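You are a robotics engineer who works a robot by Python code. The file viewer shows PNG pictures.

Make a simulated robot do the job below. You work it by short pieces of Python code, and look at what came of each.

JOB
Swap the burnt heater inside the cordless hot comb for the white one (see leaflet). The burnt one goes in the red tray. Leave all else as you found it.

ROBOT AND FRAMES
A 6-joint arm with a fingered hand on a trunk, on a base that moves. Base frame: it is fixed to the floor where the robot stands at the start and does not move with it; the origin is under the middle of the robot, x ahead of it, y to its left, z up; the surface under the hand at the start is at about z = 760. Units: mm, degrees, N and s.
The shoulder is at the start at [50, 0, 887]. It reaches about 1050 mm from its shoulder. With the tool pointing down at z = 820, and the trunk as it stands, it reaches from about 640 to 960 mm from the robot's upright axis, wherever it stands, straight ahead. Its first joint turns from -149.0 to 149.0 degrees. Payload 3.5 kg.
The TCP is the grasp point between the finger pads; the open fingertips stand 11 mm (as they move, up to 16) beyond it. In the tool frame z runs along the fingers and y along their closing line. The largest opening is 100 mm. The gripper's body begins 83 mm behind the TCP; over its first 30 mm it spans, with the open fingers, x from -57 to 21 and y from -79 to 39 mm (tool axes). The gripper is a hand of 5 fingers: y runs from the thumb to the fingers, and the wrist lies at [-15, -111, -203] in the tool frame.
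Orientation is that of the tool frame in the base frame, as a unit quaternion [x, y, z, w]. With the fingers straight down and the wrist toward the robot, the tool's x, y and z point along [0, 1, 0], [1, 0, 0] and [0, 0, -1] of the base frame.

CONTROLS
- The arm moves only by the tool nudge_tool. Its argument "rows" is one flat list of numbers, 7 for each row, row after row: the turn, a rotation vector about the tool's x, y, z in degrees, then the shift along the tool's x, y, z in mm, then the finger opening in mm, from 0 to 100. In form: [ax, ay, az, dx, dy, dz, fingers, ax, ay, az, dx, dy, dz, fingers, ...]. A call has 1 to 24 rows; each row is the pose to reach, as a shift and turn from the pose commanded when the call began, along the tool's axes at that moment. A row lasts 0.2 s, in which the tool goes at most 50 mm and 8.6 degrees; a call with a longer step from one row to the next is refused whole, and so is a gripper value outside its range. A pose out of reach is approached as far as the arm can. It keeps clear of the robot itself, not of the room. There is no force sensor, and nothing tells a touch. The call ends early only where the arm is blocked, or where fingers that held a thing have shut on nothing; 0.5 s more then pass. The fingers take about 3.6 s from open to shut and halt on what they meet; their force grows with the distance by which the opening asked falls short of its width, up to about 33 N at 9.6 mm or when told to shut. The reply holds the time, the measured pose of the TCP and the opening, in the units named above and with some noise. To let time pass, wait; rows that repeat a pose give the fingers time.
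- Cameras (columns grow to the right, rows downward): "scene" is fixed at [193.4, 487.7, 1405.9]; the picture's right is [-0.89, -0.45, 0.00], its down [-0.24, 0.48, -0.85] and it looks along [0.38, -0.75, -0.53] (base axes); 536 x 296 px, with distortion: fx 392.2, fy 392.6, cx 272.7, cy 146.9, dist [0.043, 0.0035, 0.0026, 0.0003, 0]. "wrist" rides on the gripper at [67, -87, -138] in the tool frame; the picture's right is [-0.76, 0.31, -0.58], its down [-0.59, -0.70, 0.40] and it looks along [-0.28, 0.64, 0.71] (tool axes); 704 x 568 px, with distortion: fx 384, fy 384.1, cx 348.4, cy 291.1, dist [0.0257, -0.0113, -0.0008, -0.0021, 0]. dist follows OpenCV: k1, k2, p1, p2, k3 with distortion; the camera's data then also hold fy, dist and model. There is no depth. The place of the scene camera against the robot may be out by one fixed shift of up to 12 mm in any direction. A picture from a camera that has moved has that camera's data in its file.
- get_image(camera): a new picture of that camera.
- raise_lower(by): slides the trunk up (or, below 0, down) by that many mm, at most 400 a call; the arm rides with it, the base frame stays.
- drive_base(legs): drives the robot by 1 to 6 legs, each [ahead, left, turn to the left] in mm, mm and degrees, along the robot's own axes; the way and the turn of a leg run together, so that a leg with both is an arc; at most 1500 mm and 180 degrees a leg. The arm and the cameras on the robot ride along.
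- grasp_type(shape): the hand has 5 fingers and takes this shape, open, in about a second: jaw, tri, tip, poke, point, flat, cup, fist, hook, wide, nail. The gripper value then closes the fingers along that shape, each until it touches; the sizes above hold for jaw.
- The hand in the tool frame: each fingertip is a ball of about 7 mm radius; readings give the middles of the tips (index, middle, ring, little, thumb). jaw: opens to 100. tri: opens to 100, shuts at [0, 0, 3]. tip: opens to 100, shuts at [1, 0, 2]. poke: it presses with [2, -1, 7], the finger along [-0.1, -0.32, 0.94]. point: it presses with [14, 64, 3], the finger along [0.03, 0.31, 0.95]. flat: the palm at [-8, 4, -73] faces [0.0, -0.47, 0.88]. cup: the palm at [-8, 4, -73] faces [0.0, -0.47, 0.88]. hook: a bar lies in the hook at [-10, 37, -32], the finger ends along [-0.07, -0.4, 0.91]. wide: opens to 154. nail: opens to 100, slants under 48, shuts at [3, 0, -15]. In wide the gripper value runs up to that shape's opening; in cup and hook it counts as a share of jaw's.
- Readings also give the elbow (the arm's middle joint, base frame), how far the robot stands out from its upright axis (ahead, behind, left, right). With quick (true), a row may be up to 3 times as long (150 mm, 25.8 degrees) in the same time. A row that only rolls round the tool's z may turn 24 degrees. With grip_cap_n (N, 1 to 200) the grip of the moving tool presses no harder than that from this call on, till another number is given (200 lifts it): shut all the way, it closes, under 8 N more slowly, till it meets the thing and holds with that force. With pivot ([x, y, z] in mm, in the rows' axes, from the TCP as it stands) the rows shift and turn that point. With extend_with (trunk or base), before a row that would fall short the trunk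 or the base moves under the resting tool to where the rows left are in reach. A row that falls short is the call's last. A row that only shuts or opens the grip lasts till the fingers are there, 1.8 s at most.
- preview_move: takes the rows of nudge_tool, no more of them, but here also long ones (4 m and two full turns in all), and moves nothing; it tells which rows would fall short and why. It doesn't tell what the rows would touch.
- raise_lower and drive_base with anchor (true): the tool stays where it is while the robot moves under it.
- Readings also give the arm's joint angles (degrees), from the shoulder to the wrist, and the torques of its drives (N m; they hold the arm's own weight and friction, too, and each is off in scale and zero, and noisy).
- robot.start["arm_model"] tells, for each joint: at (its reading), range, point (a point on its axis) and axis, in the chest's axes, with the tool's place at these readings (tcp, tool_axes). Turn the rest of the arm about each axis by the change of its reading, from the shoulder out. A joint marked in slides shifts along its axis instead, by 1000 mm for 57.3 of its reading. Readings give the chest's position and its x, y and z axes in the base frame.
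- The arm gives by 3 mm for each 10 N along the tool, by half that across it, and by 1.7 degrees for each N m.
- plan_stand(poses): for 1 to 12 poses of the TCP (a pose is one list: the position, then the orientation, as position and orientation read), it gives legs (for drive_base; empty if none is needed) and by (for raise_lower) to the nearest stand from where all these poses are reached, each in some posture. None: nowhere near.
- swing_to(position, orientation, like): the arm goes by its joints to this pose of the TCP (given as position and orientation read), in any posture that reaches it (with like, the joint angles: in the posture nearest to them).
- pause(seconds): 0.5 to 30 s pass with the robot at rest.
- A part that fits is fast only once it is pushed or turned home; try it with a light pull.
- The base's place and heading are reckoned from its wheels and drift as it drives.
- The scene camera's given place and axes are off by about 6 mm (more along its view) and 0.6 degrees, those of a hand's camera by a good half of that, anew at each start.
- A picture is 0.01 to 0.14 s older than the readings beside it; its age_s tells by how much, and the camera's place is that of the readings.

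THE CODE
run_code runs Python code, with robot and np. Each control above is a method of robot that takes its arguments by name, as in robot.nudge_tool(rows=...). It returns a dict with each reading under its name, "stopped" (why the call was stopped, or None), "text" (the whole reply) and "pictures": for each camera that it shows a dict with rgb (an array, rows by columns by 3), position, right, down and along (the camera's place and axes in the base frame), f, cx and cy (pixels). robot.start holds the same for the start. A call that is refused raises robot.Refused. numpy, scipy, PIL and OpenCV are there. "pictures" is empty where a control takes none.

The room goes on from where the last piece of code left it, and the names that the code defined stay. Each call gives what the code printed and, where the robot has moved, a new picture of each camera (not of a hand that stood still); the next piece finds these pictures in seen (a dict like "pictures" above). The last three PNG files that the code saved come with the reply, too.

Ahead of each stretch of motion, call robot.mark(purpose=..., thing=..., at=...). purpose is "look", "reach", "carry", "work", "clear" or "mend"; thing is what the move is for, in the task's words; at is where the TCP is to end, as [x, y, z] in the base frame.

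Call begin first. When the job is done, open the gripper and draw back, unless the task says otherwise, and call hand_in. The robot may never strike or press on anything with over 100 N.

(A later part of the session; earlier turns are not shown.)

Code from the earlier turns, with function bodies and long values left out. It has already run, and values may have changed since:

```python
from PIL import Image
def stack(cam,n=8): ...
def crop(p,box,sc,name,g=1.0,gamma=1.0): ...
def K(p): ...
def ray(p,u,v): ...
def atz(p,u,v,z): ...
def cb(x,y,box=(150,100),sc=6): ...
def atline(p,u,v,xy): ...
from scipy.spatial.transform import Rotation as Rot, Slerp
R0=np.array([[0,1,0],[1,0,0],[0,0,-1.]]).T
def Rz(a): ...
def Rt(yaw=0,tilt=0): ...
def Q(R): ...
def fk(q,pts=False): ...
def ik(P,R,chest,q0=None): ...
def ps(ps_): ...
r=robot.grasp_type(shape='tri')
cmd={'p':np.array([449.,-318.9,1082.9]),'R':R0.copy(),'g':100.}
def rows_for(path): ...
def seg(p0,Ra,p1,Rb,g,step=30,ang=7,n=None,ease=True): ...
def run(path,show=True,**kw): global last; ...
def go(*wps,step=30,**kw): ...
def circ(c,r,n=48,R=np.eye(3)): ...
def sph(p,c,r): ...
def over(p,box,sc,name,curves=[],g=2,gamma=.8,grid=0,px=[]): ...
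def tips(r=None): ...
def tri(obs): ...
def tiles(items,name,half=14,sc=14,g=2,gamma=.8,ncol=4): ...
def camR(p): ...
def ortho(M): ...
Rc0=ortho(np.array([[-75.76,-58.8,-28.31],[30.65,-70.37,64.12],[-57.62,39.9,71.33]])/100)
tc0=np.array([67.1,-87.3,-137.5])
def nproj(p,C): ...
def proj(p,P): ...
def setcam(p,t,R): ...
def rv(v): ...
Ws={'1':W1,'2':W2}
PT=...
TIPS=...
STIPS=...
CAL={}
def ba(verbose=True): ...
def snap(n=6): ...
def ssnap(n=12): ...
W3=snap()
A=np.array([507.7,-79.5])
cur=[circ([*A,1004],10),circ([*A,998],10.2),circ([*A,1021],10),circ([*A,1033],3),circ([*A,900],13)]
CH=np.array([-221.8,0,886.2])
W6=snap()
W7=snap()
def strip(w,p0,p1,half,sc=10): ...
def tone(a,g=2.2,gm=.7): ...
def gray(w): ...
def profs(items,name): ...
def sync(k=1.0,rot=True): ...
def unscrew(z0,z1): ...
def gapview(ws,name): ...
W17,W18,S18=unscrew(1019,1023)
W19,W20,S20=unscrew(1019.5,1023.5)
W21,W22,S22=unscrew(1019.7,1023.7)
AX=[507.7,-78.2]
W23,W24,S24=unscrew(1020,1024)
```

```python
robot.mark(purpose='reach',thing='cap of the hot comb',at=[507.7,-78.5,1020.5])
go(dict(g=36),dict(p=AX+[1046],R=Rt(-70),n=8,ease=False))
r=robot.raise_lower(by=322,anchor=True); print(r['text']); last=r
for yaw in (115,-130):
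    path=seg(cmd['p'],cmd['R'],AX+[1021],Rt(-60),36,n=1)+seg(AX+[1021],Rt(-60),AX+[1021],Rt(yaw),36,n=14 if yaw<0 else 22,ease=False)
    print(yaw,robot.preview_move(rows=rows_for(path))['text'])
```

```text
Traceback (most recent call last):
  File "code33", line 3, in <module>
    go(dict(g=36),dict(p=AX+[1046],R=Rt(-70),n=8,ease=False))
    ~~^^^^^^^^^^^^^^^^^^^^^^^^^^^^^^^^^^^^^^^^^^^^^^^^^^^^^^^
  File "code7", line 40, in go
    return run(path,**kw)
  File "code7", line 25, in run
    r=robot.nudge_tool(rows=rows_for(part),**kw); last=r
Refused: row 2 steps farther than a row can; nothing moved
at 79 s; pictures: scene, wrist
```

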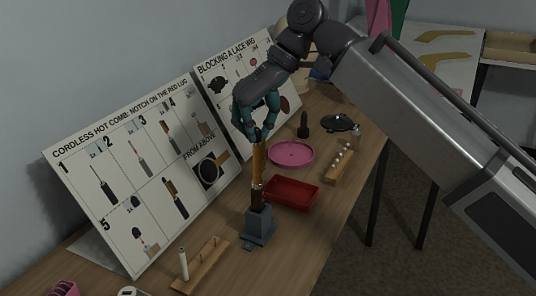

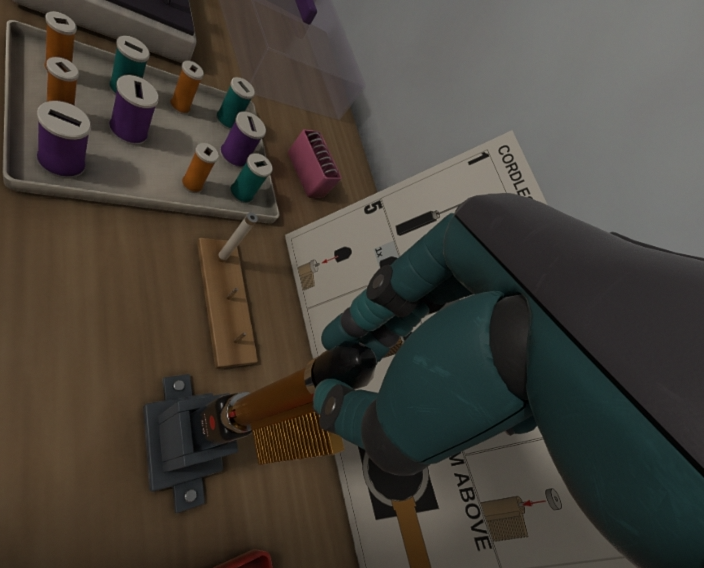

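```python
go(dict(g=36),dict(p=AX+[1040],R=Rt(42),n=1),dict(R=Rt(-70),n=7,ease=False))
r=robot.raise_lower(by=322,anchor=True); print(r['text']); last=r
for yaw in (115,-130):
    path=seg(cmd['p'],cmd['R'],AX+[1021],Rt(-60),36,n=1)+seg(AX+[1021],Rt(-60),AX+[1021],Rt(yaw),36,n=14 if yaw<0 else 22,ease=False)
    print(yaw,robot.preview_move(rows=rows_for(path))['text'])
```

```text
t 82.0 cmd [ 507.7  -78.2 1040. ] meas [506.8, -79.4, 1037.9] rot err [-0.32 -0.17  0.04] w 38.5
 tips [[8.1, 24.5, 3.8], [-9.1, 24.9, 2.6], [-0.4, -26.7, 3.3]] tq [-0.91, 15.58, -1.04, 11.27, -0.45, 0.61, 0.4] q [-1.8, 119.5, 0.0, 13.7, -36.1, -103.0, 58.2] chest [-221.7, 0.0, 887.0]
t: 87.4
position: [506.9, -78.9, 1037.6]
orientation: [0.985, 0.175, -0.001, 0.002]
gripper_width: 38.5
shape: tri
fingertips: [[8.1, 24.5, 3.8], [-9.1, 24.9, 2.6], [-23.1, -16.6, -40.3], [-32.4, -16.5, -49.2], [-0.4, -26.7, 3.3]]
joint angles: [-1.8, 92.9, 0.0, 8.5, -35.5, -81.5, 73.5]
joint torques: [-0.85, 15.52, -0.97, 1.24, -0.54, 0.32, 0.46]
elbow: [358.6, 15.8, 1237.9]
trunk travel left (down, up): [-704.0, 6.0]
robot x, y, heading: [-219.7, 1.2, 0.2]
stands out: [775.0, 322.0, 310.0, 310.0]
chest position: [-222.1, -0.1, 1209.1]
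chest axes: [[1.0, -0.0001, 0.0005], [0.0001, 1.0, -0.0006], [-0.0005, 0.0006, 1.0]]
115 would fall short: row 23 (row 23: joint 5 at its end (1 is at the shoulder); short by 1.0 mm and 112.0 degrees; another posture of the arm reaches the last pose; with extend_with the robot looks for a place from which the rows are in reach)
fingertips at the last pose, as now bent (base frame): [[490.0, -60.0, 1016.0], [505.0, -53.0, 1017.0], [536.0, -85.0, 1061.0], [544.0, -80.0, 1069.0], [519.0, -104.0, 1017.0]]
-130 every row is in reach
fingertips at the last pose, as now bent (base frame): [[498.0, -103.0, 1016.0], [484.0, -93.0, 1017.0], [501.0, -51.0, 1061.0], [493.0, -46.0, 1069.0], [525.0, -58.0, 1017.0]]
at 87 s; pictures: scene, wrist
```

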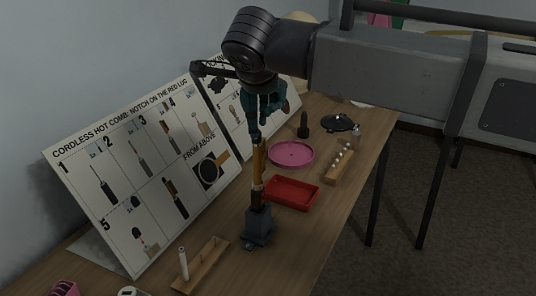

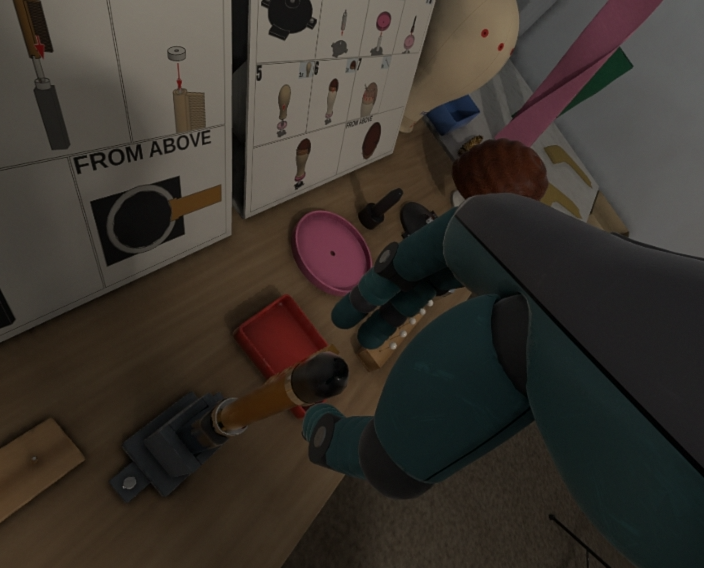

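```python
def rows_for(path):
    rows=[]; prev=np.zeros(3)
    for p,R,g in path:
        v=np.degrees(Rot.from_matrix(cmd['R'].T@R).as_rotvec()); n=np.linalg.norm(v)
        if n>1e-6:
            v2=v-360*v/n
            if np.linalg.norm(v2-prev)<np.linalg.norm(v-prev): v=v2
        prev=v
        rows+=list(v)+list(cmd['R'].T@(np.array(p)-cmd['p']))+[g]
    return [round(float(x),4) for x in rows]
def yawpath(y0,y1,p1,g,n,p0=None):
    p0=cmd['p'] if p0 is None else np.array(p0,float); p1=np.array(p1,float)
    return [(p0+(p1-p0)*i/n,Rt(y0+(y1-y0)*i/n),g) for i in range(1,n+1)]
cmd['p']=np.array([507.3,-78.9,1038.3]); AX=[507.6,-79.2]
W25=snap()
go(dict(p=AX+[1019],R=Rt(-125),g=32,n=7,ease=False))
W26=snap()
print(robot.preview_move(rows=rows_for(yawpath(-125,105,AX+[1023],0,18)))['text'])
over(W26,(180,290,420,490),6,'a.png',cur)
```

```text
t 89.2 cmd [ 507.6  -79.2 1019. ] meas [508.4, -79.0, 1019.3] rot err [0.07 0.22 0.31] w 31.4
 tips [[9.2, 23.0, 4.2], [-9.2, 23.2, 4.4], [-0.3, -23.4, 2.6]] tq [-0.23, 16.36, -1.01, 0.76, -0.44, -0.2, 0.49] q [-1.5, 91.0, 0.0, 14.5, -31.4, -112.0, 119.7] chest [-221.9, -0.1, 1209.2]
every row is in reach
fingertips at the last pose, as now bent (base frame): [[493.0, -60.0, 1019.0], [511.0, -55.0, 1019.0], [535.0, -89.0, 1064.0], [544.0, -86.0, 1072.0], [514.0, -103.0, 1020.0]]
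at 89 s; pictures: scene, wrist, a.png
```

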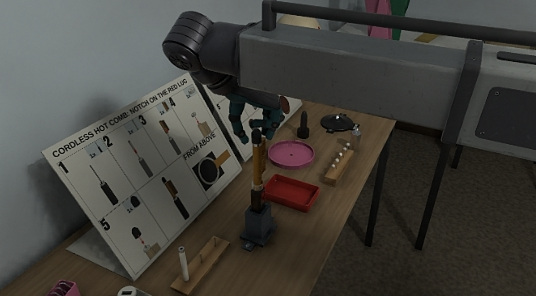

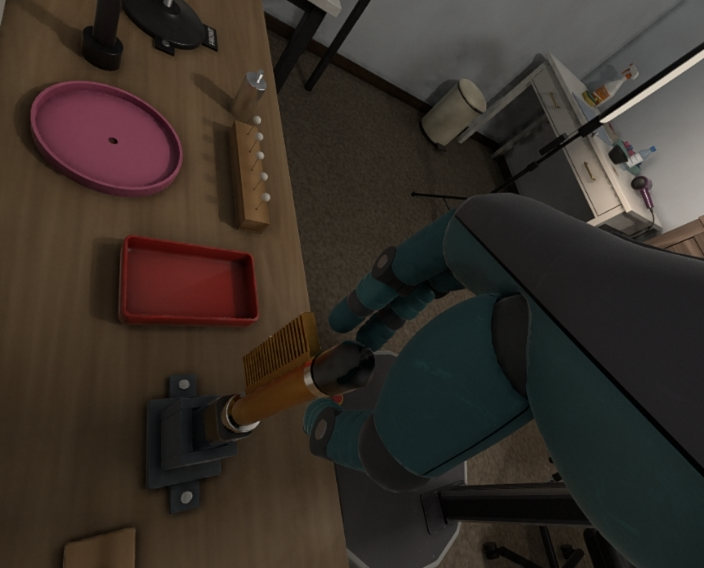

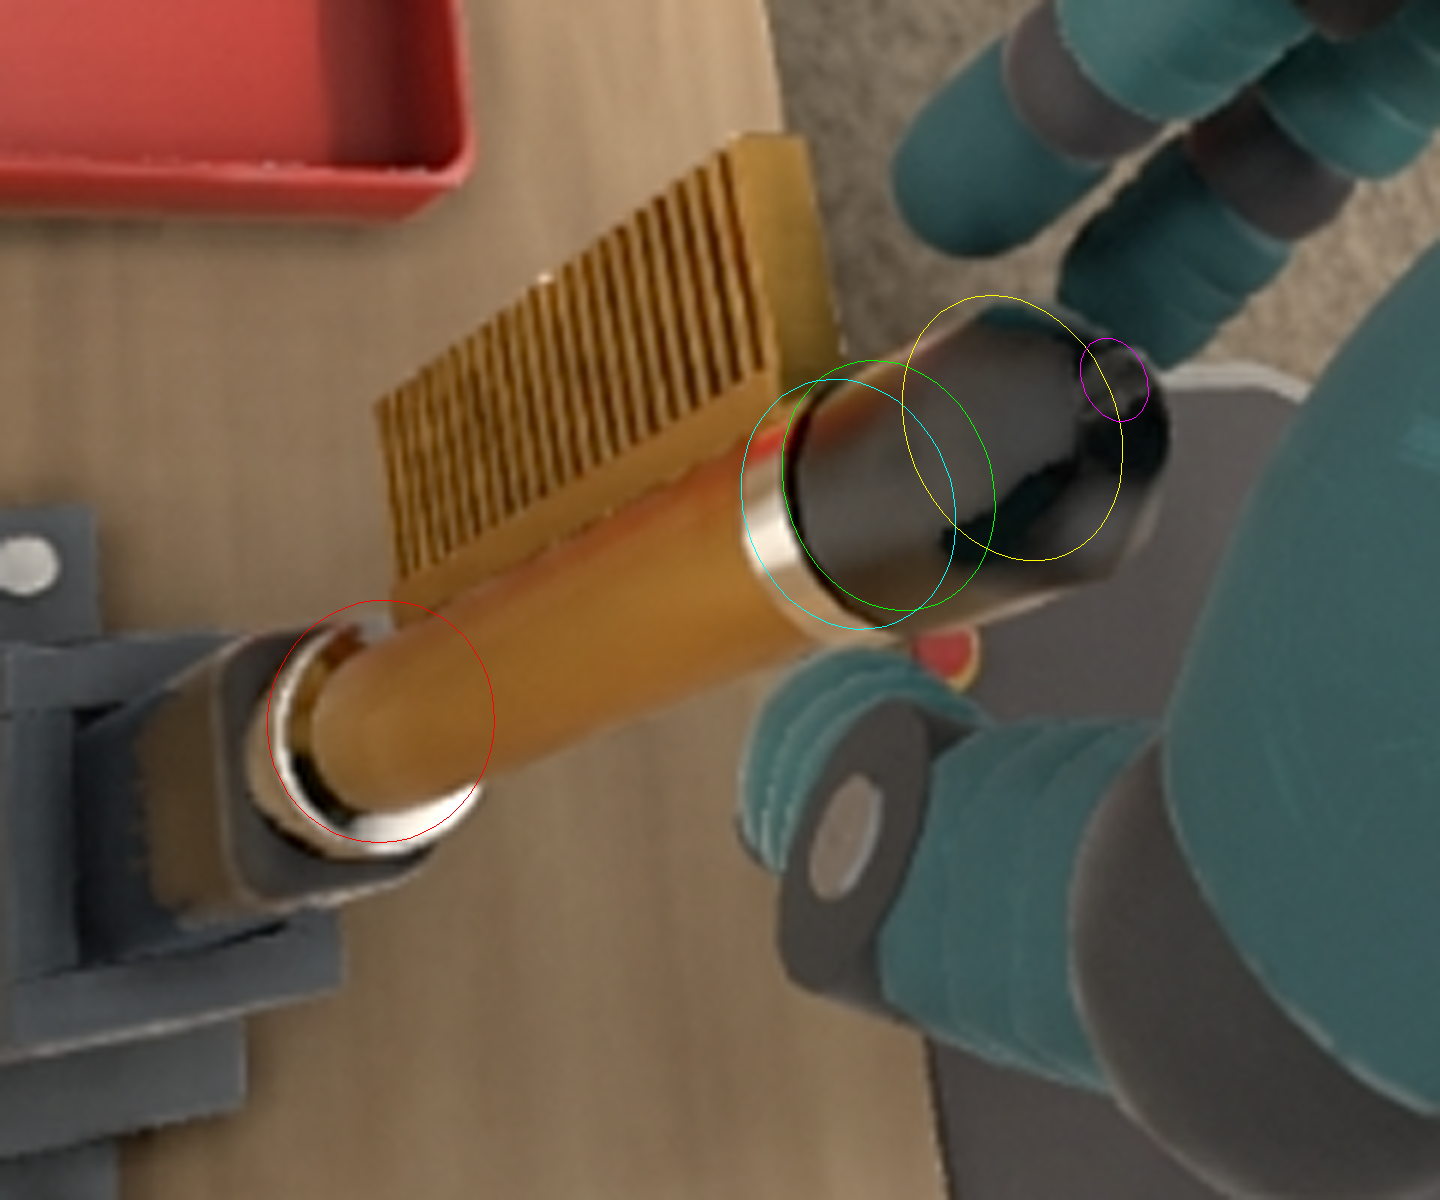

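```python
pv=robot.preview_move(rows=rows_for(yawpath(-125,55,AX+[1022],0,4)+yawpath(55,105,AX+[1023],0,18,p0=AX+[1022])))['text']; print(pv)
Y1=105 if pv.startswith('every') else 58
go(dict(g=0),grip_cap_n=15,show=False)
run(yawpath(-125,Y1,AX+[1023],0,18))
W27=snap(); S27=ssnap()
ims=[tone(strip(w,(205,425),(390,345),45,7),2.2,.8) for w in (W26,W27)]
Image.fromarray(np.vstack(ims)).save('b.png')
over(S27,(225,100,295,250),8,'a.png',cur)
```

```text
every row is in reach
fingertips at the last pose, as now bent (base frame): [[493.0, -60.0, 1019.0], [511.0, -55.0, 1019.0], [535.0, -89.0, 1064.0], [544.0, -86.0, 1072.0], [514.0, -103.0, 1020.0]]
t 95.5 cmd [ 507.6  -79.2 1023. ] meas [508.2, -80.0, 1022.9] rot err [-0.1  -0.13  0.06] w 10.5
 tips [[8.3, 9.6, 3.2], [-7.9, 12.2, 2.9], [0.3, -15.0, 2.7]] tq [-1.32, 19.46, -0.96, 0.82, 0.96, -0.59, 0.48] q [14.3, 91.3, 0.0, 15.2, 33.5, -108.1, -113.4] chest [-221.7, 0.5, 1207.6]
at 96 s; pictures: scene, wrist, b.png, a.png
```

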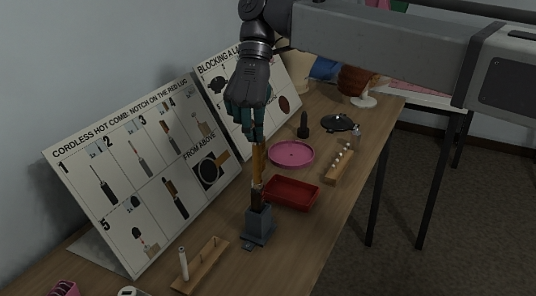

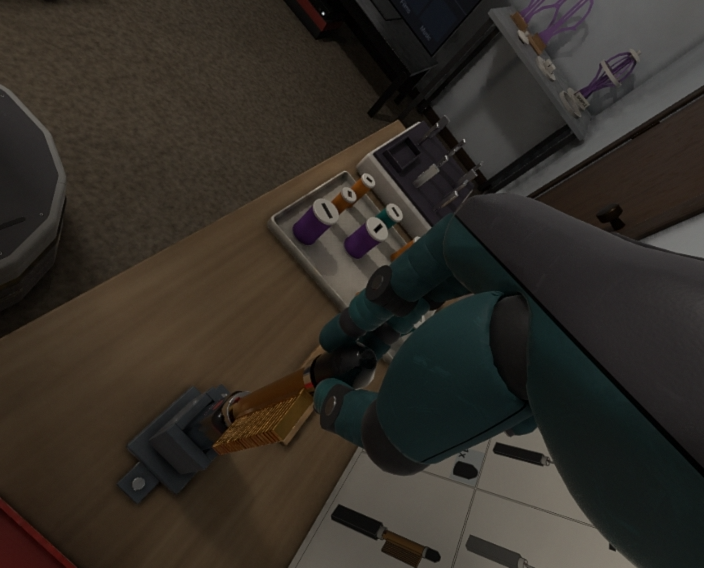

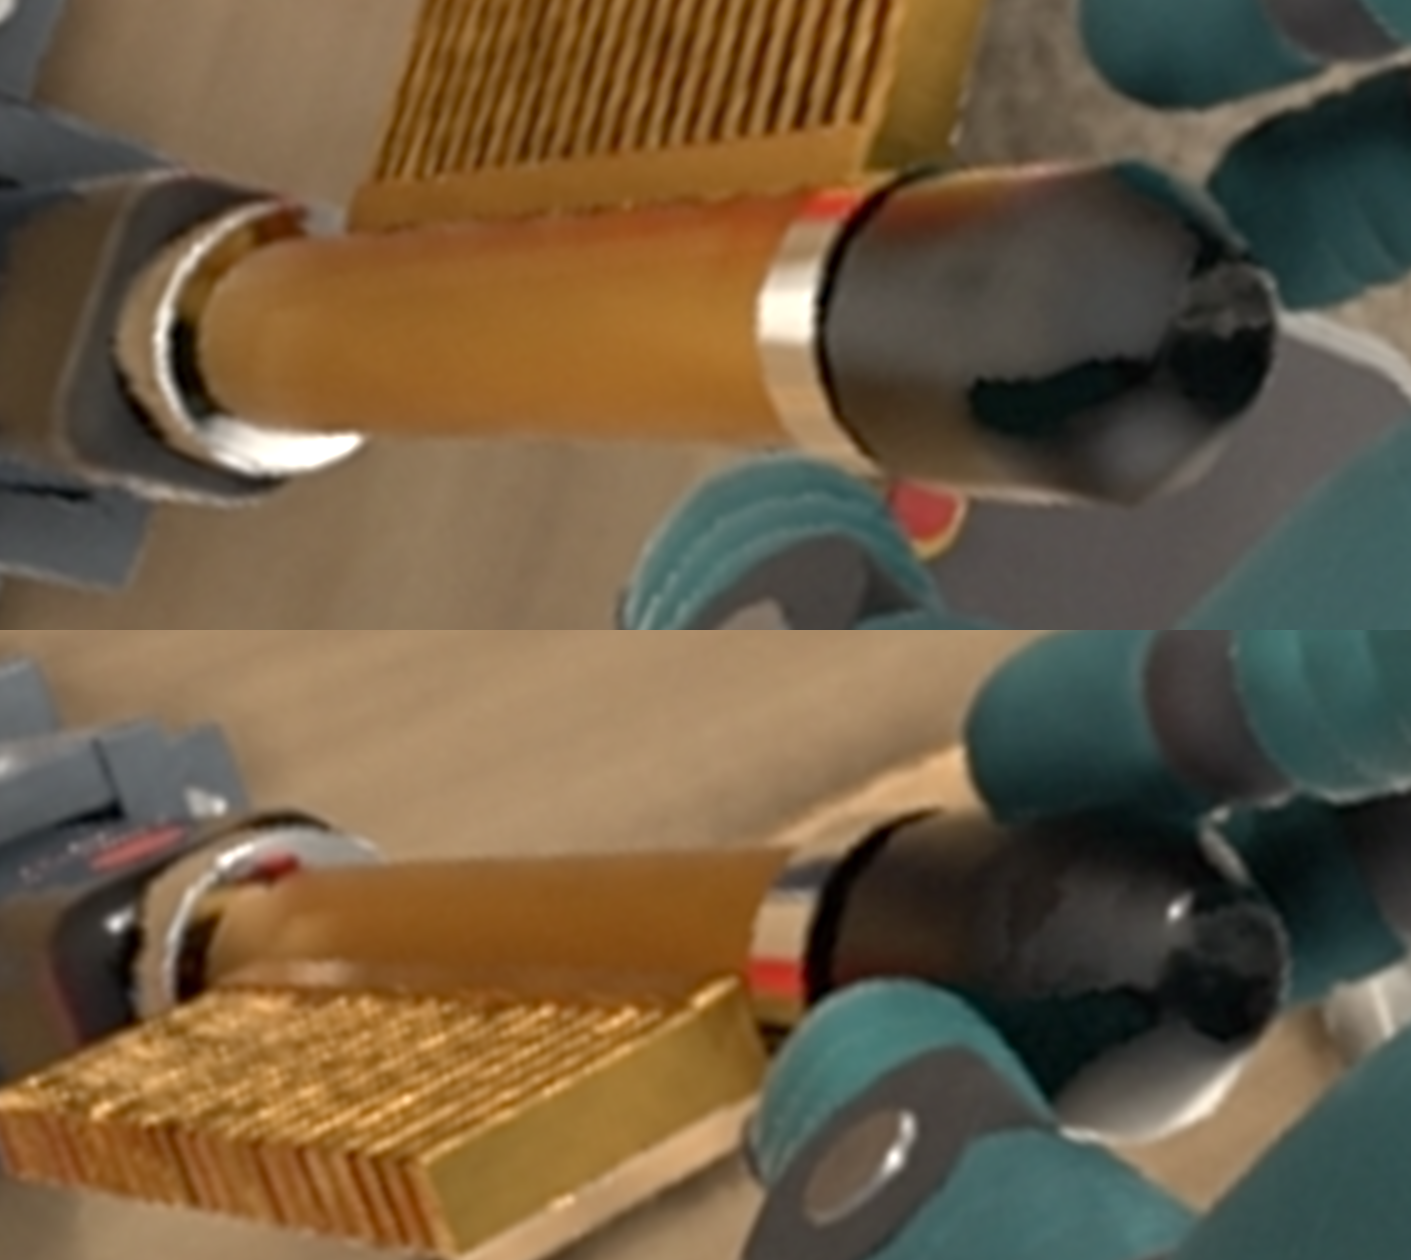

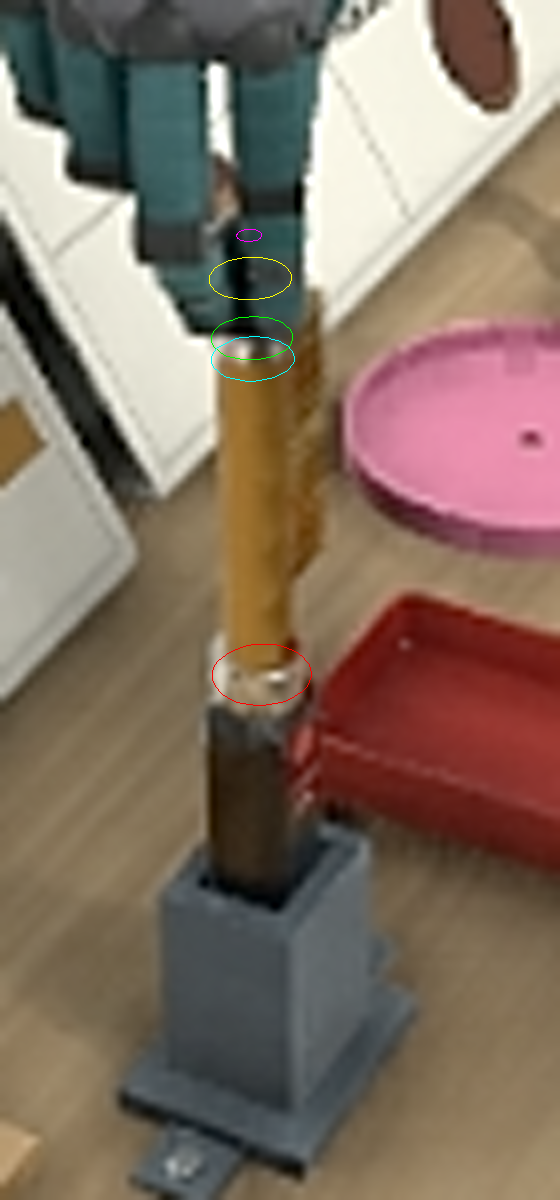

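```python
UN=[]
def unscrew(z0,z1):
    run([(cmd['p'].copy(),cmd['R'],32)]+yawpath(105,-125,AX+[z0],32,14))
    wa=snap(4)
    run([(cmd['p'].copy(),cmd['R'],0)]+yawpath(-125,105,AX+[z1],0,18),grip_cap_n=15)
    wb=snap(); sb=ssnap()
    ims=[tone(strip(w,(205,425),(390,345),45,6),2.2,.8) for w in (wa,wb)]
    over(sb,(225,100,295,250),7,'t.bmp',cur)
    a=np.vstack(ims); b=np.array(Image.open('t.bmp')); b=np.pad(b,((0,a.shape[0]-b.shape[0]),(0,0),(0,0)))
    Image.fromarray(np.hstack([a,b])).save('b.png')
    UN.append((wa,wb,sb))
unscrew(1019.3,1023.3)
```

```text
t 100.1 cmd [ 507.6  -79.2 1019.3] meas [507.9, -79.9, 1018.6] rot err [-0.32 -0.26  0.09] w 31.9
 tips [[9.0, 23.3, 4.2], [-7.1, 22.6, 2.8], [-0.2, -23.6, 3.0]] tq [-0.05, 16.48, -0.99, 0.77, -0.41, -0.4, 0.38] q [-1.6, 91.0, 0.0, 14.3, -31.6, -111.7, 120.3] chest [-222.1, 0.9, 1207.7]
t 105.3 cmd [ 507.6  -79.2 1023.3] meas [508.4, -79.9, 1022.3] rot err [0.11 0.01 0.17] w 13.2
 tips [[8.5, 14.5, 4.4], [-8.4, 11.9, 2.9], [1.2, -12.9, 3.2]] tq [-0.79, 19.18, -1.17, 0.19, 0.88, -0.63, 0.5] q [14.3, 91.2, 0.0, 15.2, 33.6, -108.3, -113.6] chest [-221.6, 0.5, 1207.6]
at 105 s; pictures: scene, wrist, b.png
```

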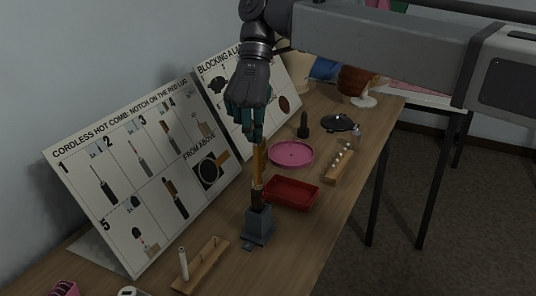

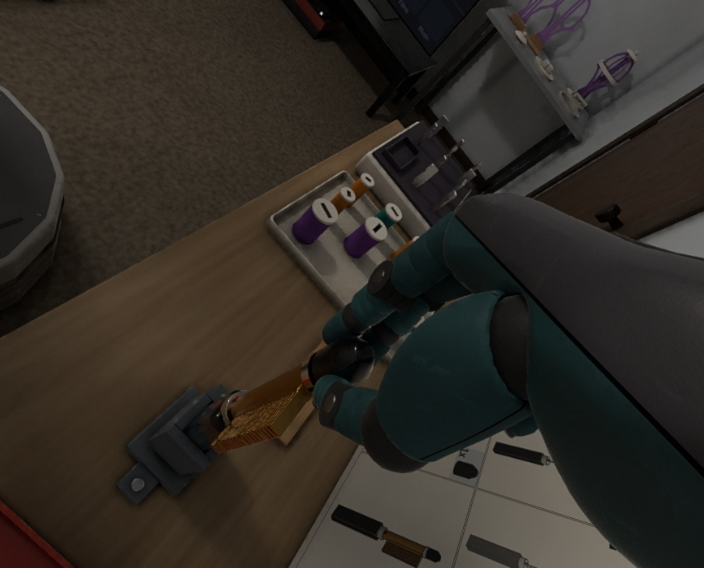

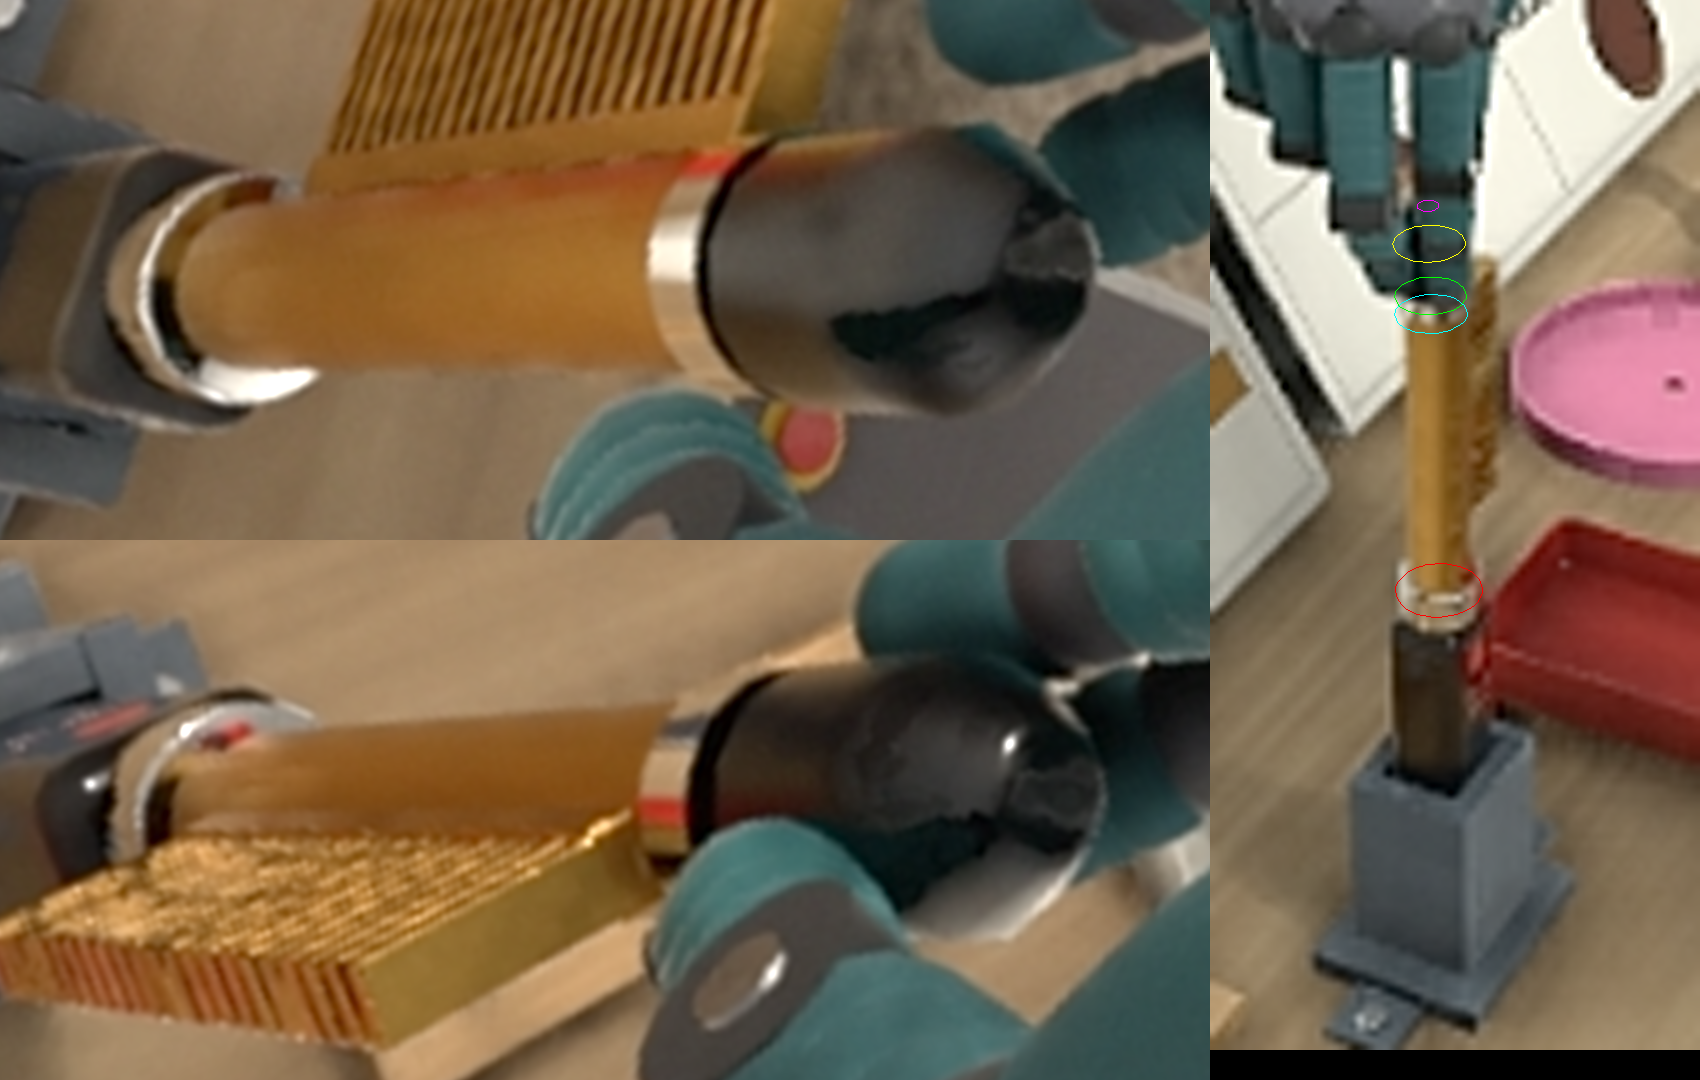

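```python
unscrew(1019.8,1024)
```

```text
t 110.0 cmd [ 507.6  -79.2 1019.8] meas [507.0, -79.3, 1019.7] rot err [-0.07 -0.22 -0.17] w 33.0
 tips [[8.3, 24.2, 4.2], [-9.3, 22.8, 3.7], [0.1, -23.8, 3.2]] tq [0.11, 16.64, -1.0, 0.19, -0.42, -0.31, 0.4] q [-1.5, 91.1, 0.0, 14.3, -31.5, -111.8, 120.2] chest [-222.2, 1.0, 1207.7]
t 115.3 cmd [ 507.6  -79.2 1024. ] meas [507.5, -79.8, 1024.2] rot err [ 0.06 -0.45  0.17] w 12.7
 tips [[9.5, 11.4, 2.8], [-10.9, 11.3, 4.5], [-1.7, -14.3, 1.7]] tq [-0.34, 17.02, -1.08, 0.61, 0.72, -0.35, 0.46] q [14.3, 91.4, 0.0, 15.2, 33.6, -108.1, -113.7] chest [-222.1, 0.6, 1207.7]
at 115 s; pictures: scene, wrist, b.png
```

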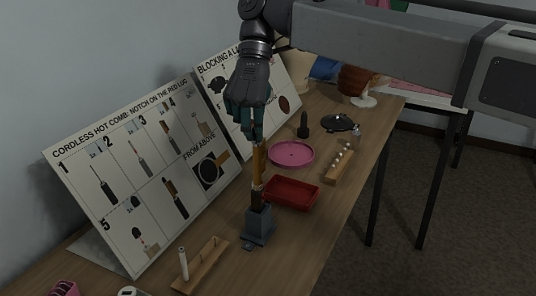

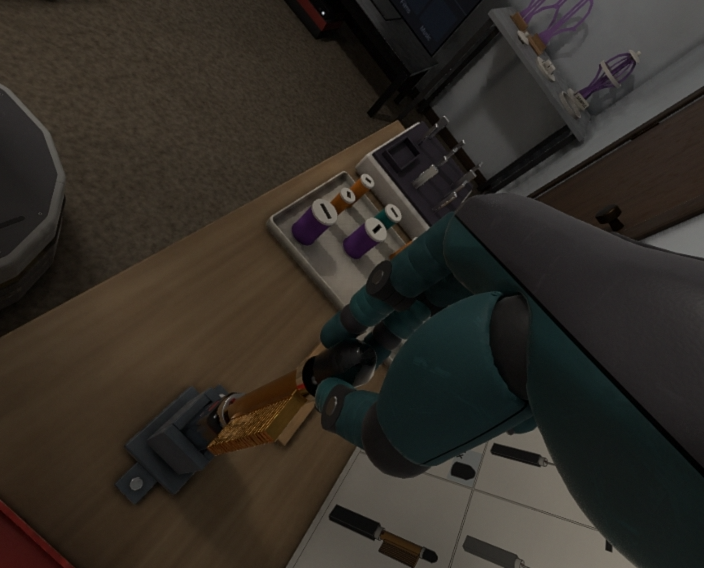

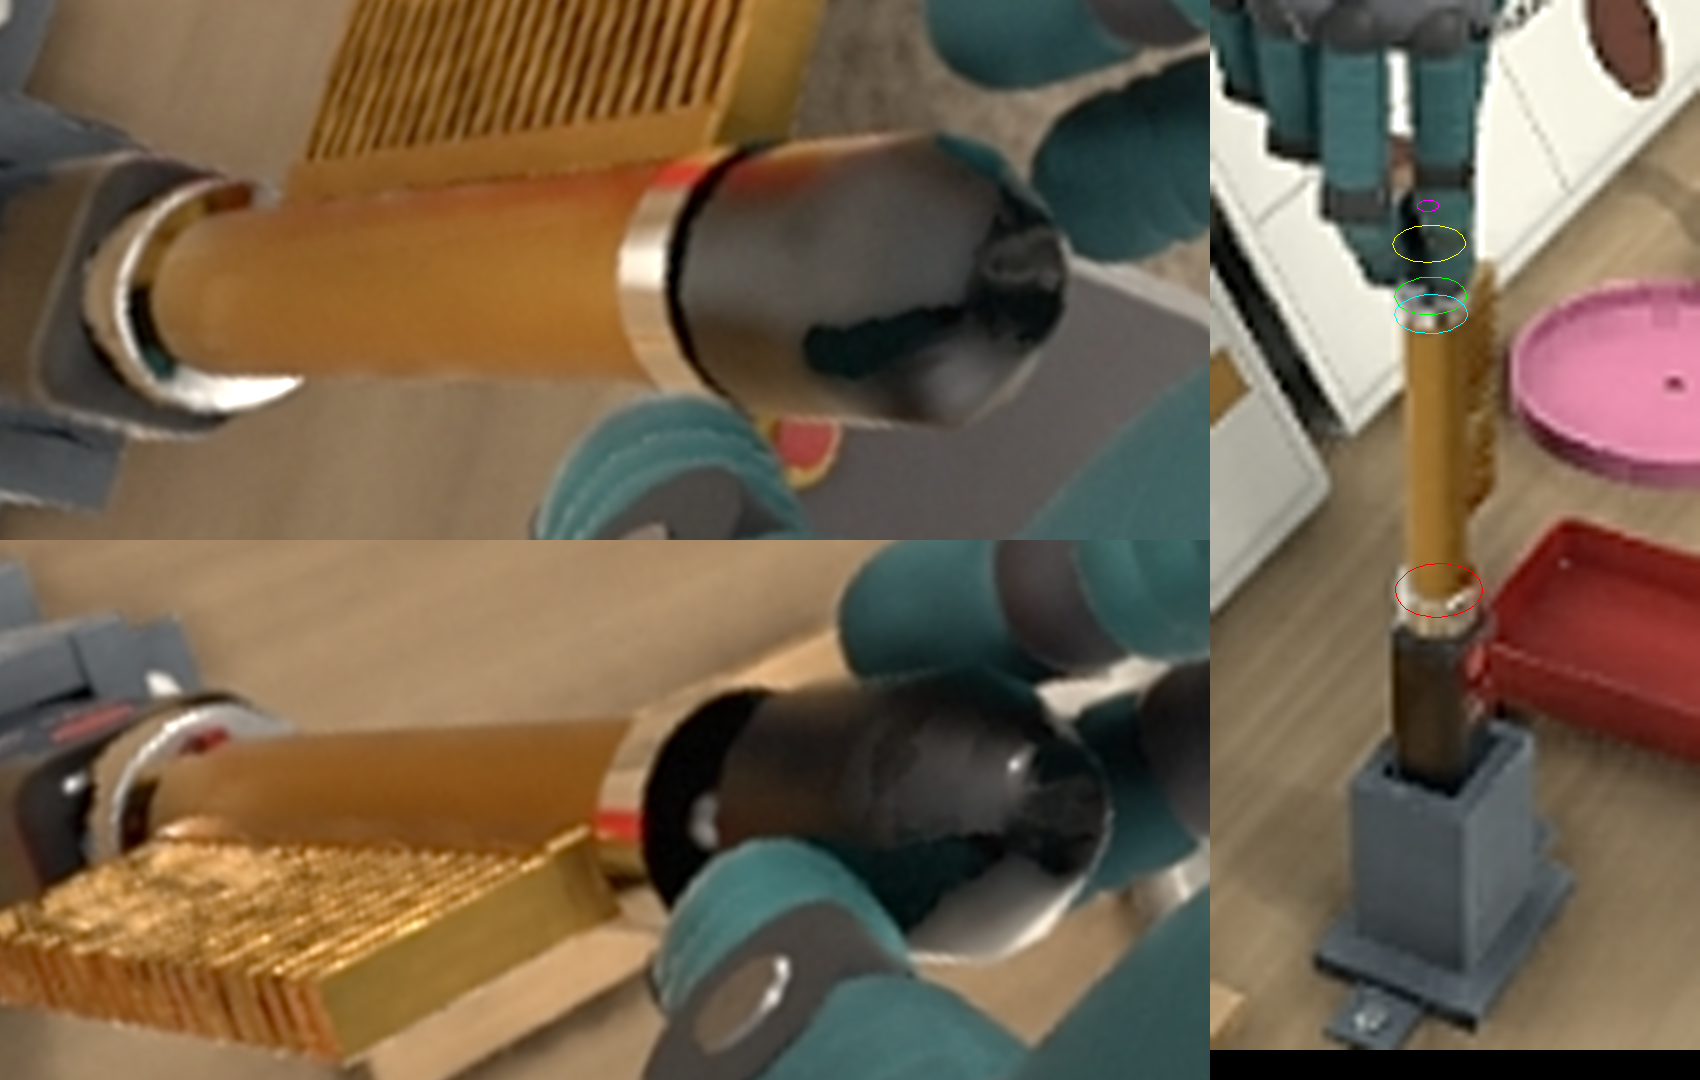

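```python
it=[]
for k,w,ns in [('3',W3,['dish','scr1','scr2','wtop','p2top','p3top','lc2']),('6',W6,['scr1','scr2','wtop','p2top','p3top','lc2']),('7',W7,['dish','scr2','p3top','lc1','o1']),('25',W25,['dish','scr2','p3top','lc1','o1']),('26',W26,['dish','scr1','scr2']),('27',W27,['scr1'])]:
    for n in ns:
        u,v=proj(w,CAL['X'][n])[0].round(); it.append((w,u,v)); print(len(it),k,n,u,v)
tiles(it[:15],'a.png',half=11,sc=14,ncol=5); tiles(it[15:],'b.png',half=11,sc=14,ncol=5)
```

```text
1 3 dish 440.0 508.0
2 3 scr1 233.0 459.0
3 3 scr2 139.0 408.0
4 3 wtop 38.0 206.0
5 3 p2top 97.0 286.0
6 3 p3top 152.0 319.0
7 3 lc2 72.0 175.0
8 6 scr1 194.0 492.0
9 6 scr2 181.0 383.0
10 6 wtop 254.0 214.0
11 6 p2top 239.0 286.0
12 6 p3top 247.0 331.0
13 6 lc2 286.0 232.0
14 7 dish 284.0 201.0
15 7 scr2 150.0 491.0
16 7 p3top 42.0 505.0
17 7 lc1 170.0 206.0
18 7 o1 149.0 170.0
19 25 dish 332.0 252.0
20 25 scr2 131.0 480.0
21 25 p3top 37.0 456.0
22 25 lc1 231.0 234.0
23 25 o1 222.0 200.0
24 26 dish 113.0 142.0
25 26 scr1 186.0 384.0
26 26 scr2 188.0 496.0
27 27 scr1 141.0 482.0
at 115 s; pictures: a.png, b.png
```

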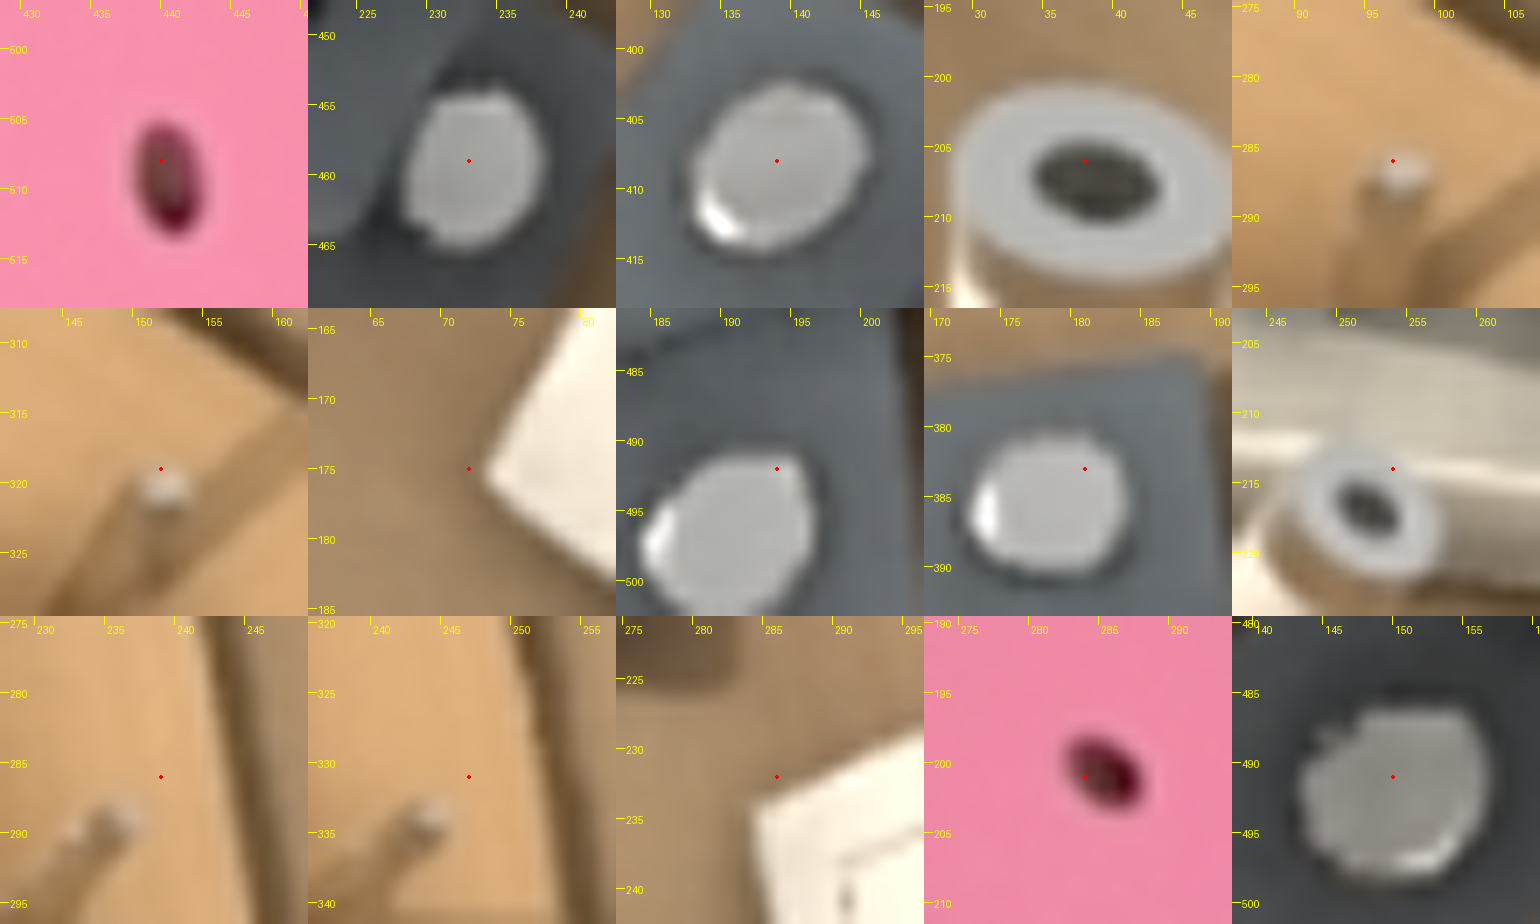

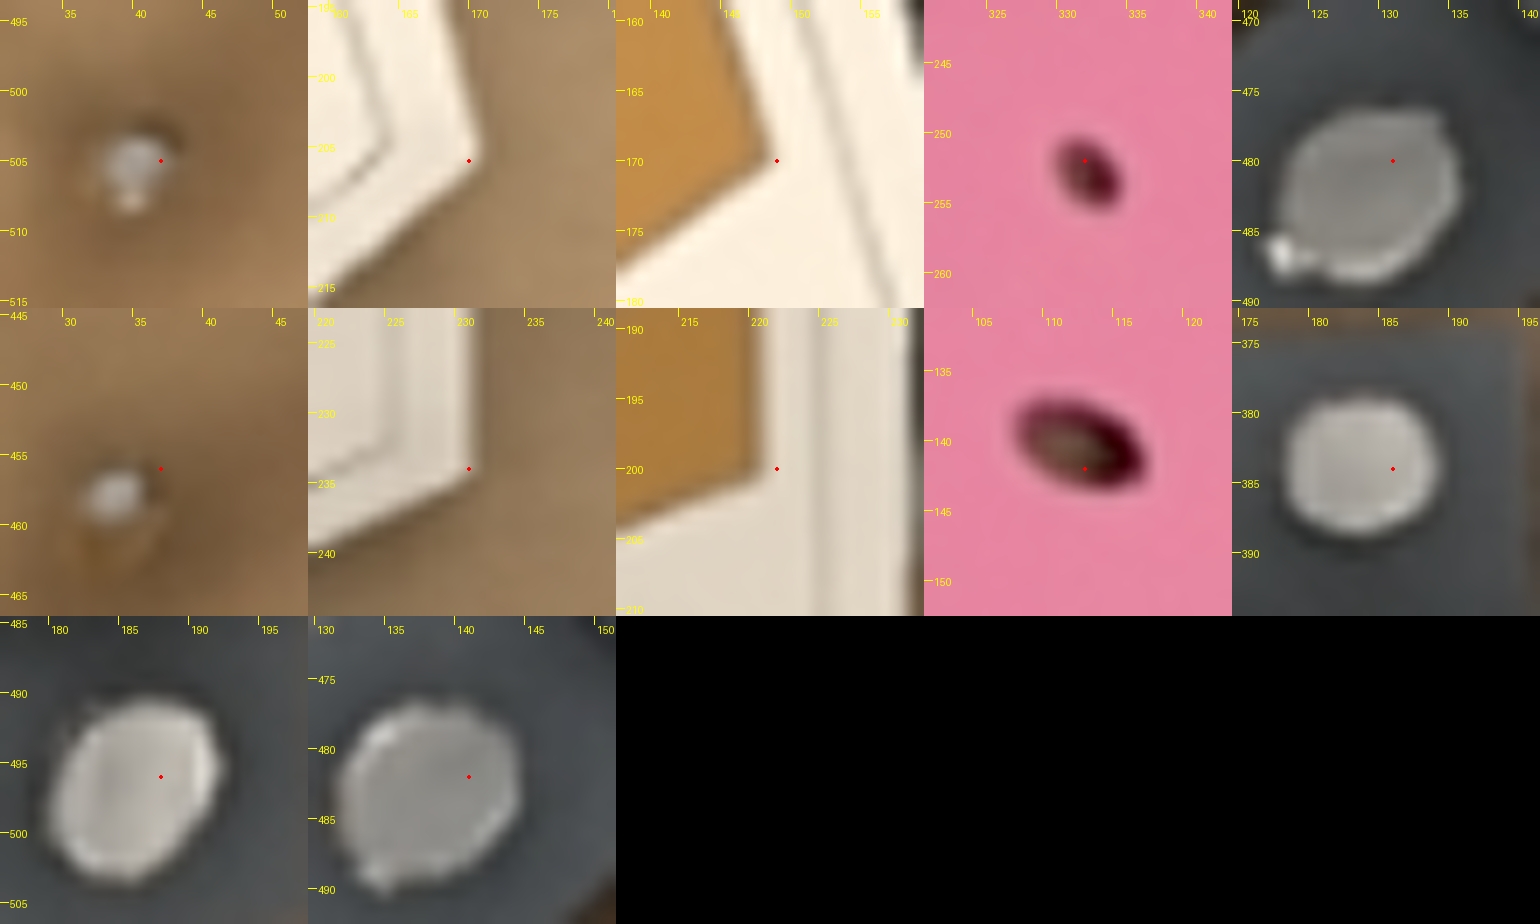

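```python
obs={'3':dict(dish=(440.5,509.4),scr1=(233.3,459.5),scr2=(139.2,408.6),wtop=(38.8,207.6),p2top=(97.6,286.8),p3top=(152.3,320.4),lc2=(73.1,175.9)),
'6':dict(scr1=(190.6,496.8),scr2=(178.6,385.5),wtop=(252.2,217),p2top=(235.8,289.3),p3top=(244.1,334.1),lc2=(284.2,234.4)),
'7':dict(dish=(285.4,200.8),scr2=(150.3,492.2),p3top=(40.3,505.1),lc1=(171.2,206.2),o1=(149,170)),
'25':dict(dish=(332.2,253),scr2=(129.4,482.4),p3top=(33.7,457.9),lc1=(231.3,235),o1=(221,201)),
'26':dict(dish=(112.7,140.3),scr1=(183.8,383.8),scr2=(186.2,496.8)),
'27':dict(scr1=(138.1,483.3))}
for k,w in {'3':W3,'6':W6,'7':W7,'25':W25,'26':W26,'27':W27}.items():
    Ws[k]=w
    for n,uv in obs[k].items(): PT[n][k]=uv
def prior(w):
    # blend of the commanded pose and two readings
    if 'cmd0' not in w: w['cmd0']=w['cmd']
    p,R=w['cmd0']; Rr=ortho(w['raw'][1])@Rc0.T; pr=w['raw'][0]-Rr@tc0
    Rq=Rot.from_quat(w['r']['orientation']).as_matrix()
    w['cmd']=((p+pr+np.array(w['r']['position']))/3,ortho(R+Rr+Rq)); return pr
for k in obs: print(k,prior(Ws[k]),Ws[k]['r']['position'],Ws[k]['cmd0'][0])
TIPS+=[(np.array(W3['r']['fingertips'][0]),cb(990,152,(180,290),6))]
STIPS+=[('3',np.array(W3['r']['fingertips'][0]),cb(265,525,(225,100),14)),('3',np.array(W3['r']['fingertips'][1]),cb(322,468,(225,100),14))]
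import inspect
ba()
```

```text
3 [ 506.62  -79.64 1015.34] [506.3, -80.0, 1016.5] [ 507.   -79.2 1016.5]
6 [ 508.49  -79.78 1019.44] [506.5, -78.2, 1019.9] [ 507.3  -79.2 1020. ]
7 [ 506.5   -79.92 1015.7 ] [507.9, -78.8, 1015.8] [ 507.3  -79.2 1016.8]
25 [ 507.    -80.09 1037.82] [506.8, -79.4, 1037.9] [ 507.3  -78.9 1038.3]
26 [ 507.89  -80.46 1020.32] [508.4, -79.0, 1019.3] [ 507.6  -79.2 1019. ]
27 [ 509.11  -78.64 1022.48] [508.2, -80.0, 1022.9] [ 507.6  -79.2 1023. ]
cost 26.187722844756333 88 mount [ 0.04  1.57  3.05  0.11 -0.24  0.14] scene [-8.1   1.24  1.41  0.17  0.13 -0.18]
1 [ 0.03 -0.07 -0.03 -0.03 -0.02 -0.01]
2 [-0.52  0.05 -0.07 -0.15  0.13 -0.08]
3 [-0.23  0.31  0.5   0.07  0.04  0.01]
6 [ 0.5   0.57  0.33  0.06 -0.13  0.02]
7 [ 0.1   0.02 -0.26  0.06 -0.    0.15]
25 [ 0.32 -0.52 -0.17 -0.03 -0.07 -0.  ]
26 [-0.02 -0.28 -0.22 -0.01  0.02 -0.08]
27 [-0.15 -0.07 -0.03 -0.02  0.04 -0.01]
dish [ 572.38 -399.41  764.92]
scr1 [ 507.9  -127.51  768.09]
scr2 [508.04 -31.38 767.85]
wtop [567.94 105.41 858.91]
p2top [567.81  55.4  796.73]
p3top [568.19   5.35 796.23]
p2bot [567.8   55.34 770.53]
p3bot [567.6    5.92 770.75]
lc1 [ 662.83 -271.36  765.77]
lc2 [663.4  149.43 764.97]
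o1 [ 689.45 -255.52  812.78]
o2 [ 700.26 -255.48  830.77]
at 115 s; pictures: none, as the robot has not moved
```

```python
robot.mark(purpose='carry',thing='cap of the hot comb',at=[470,95,774])
go(dict(p=AX+[1036],n=2),dict(p=AX+[1062],R=Rt(70),n=5,ease=False))
W30=snap(); S30=ssnap()
over(W30,(230,310,400,450),8,'a.png',[circ([*A,1004],10),circ([*A,998],10),circ([*A,1010],2),circ(cmd['p']+[0,0,-13.5],10)],grid=10)
over(S30,(225,90,295,170),12,'b.png',[circ([*A,1004],10),circ([*A,998],10),circ([*A,1010],2),circ(cmd['p']+[0,0,-13.5],10)],grid=10)
```

```text
t 116.3 cmd [ 507.6  -79.2 1062. ] meas [507.8, -80.4, 1041.9] rot err [-0.19  0.27 26.54] w 12.3
 tips [[9.5, 11.4, 2.8], [-10.9, 11.3, 4.5], [-1.7, -14.3, 1.7]] tq [-0.51, 16.86, -1.13, 1.34, 0.63, -0.12, 0.42] q [14.9, 92.9, 0.0, 14.5, 35.2, -105.1, -105.7] chest [-222.2, 0.5, 1207.6]
at 116 s; pictures: scene, wrist, a.png, b.png
```

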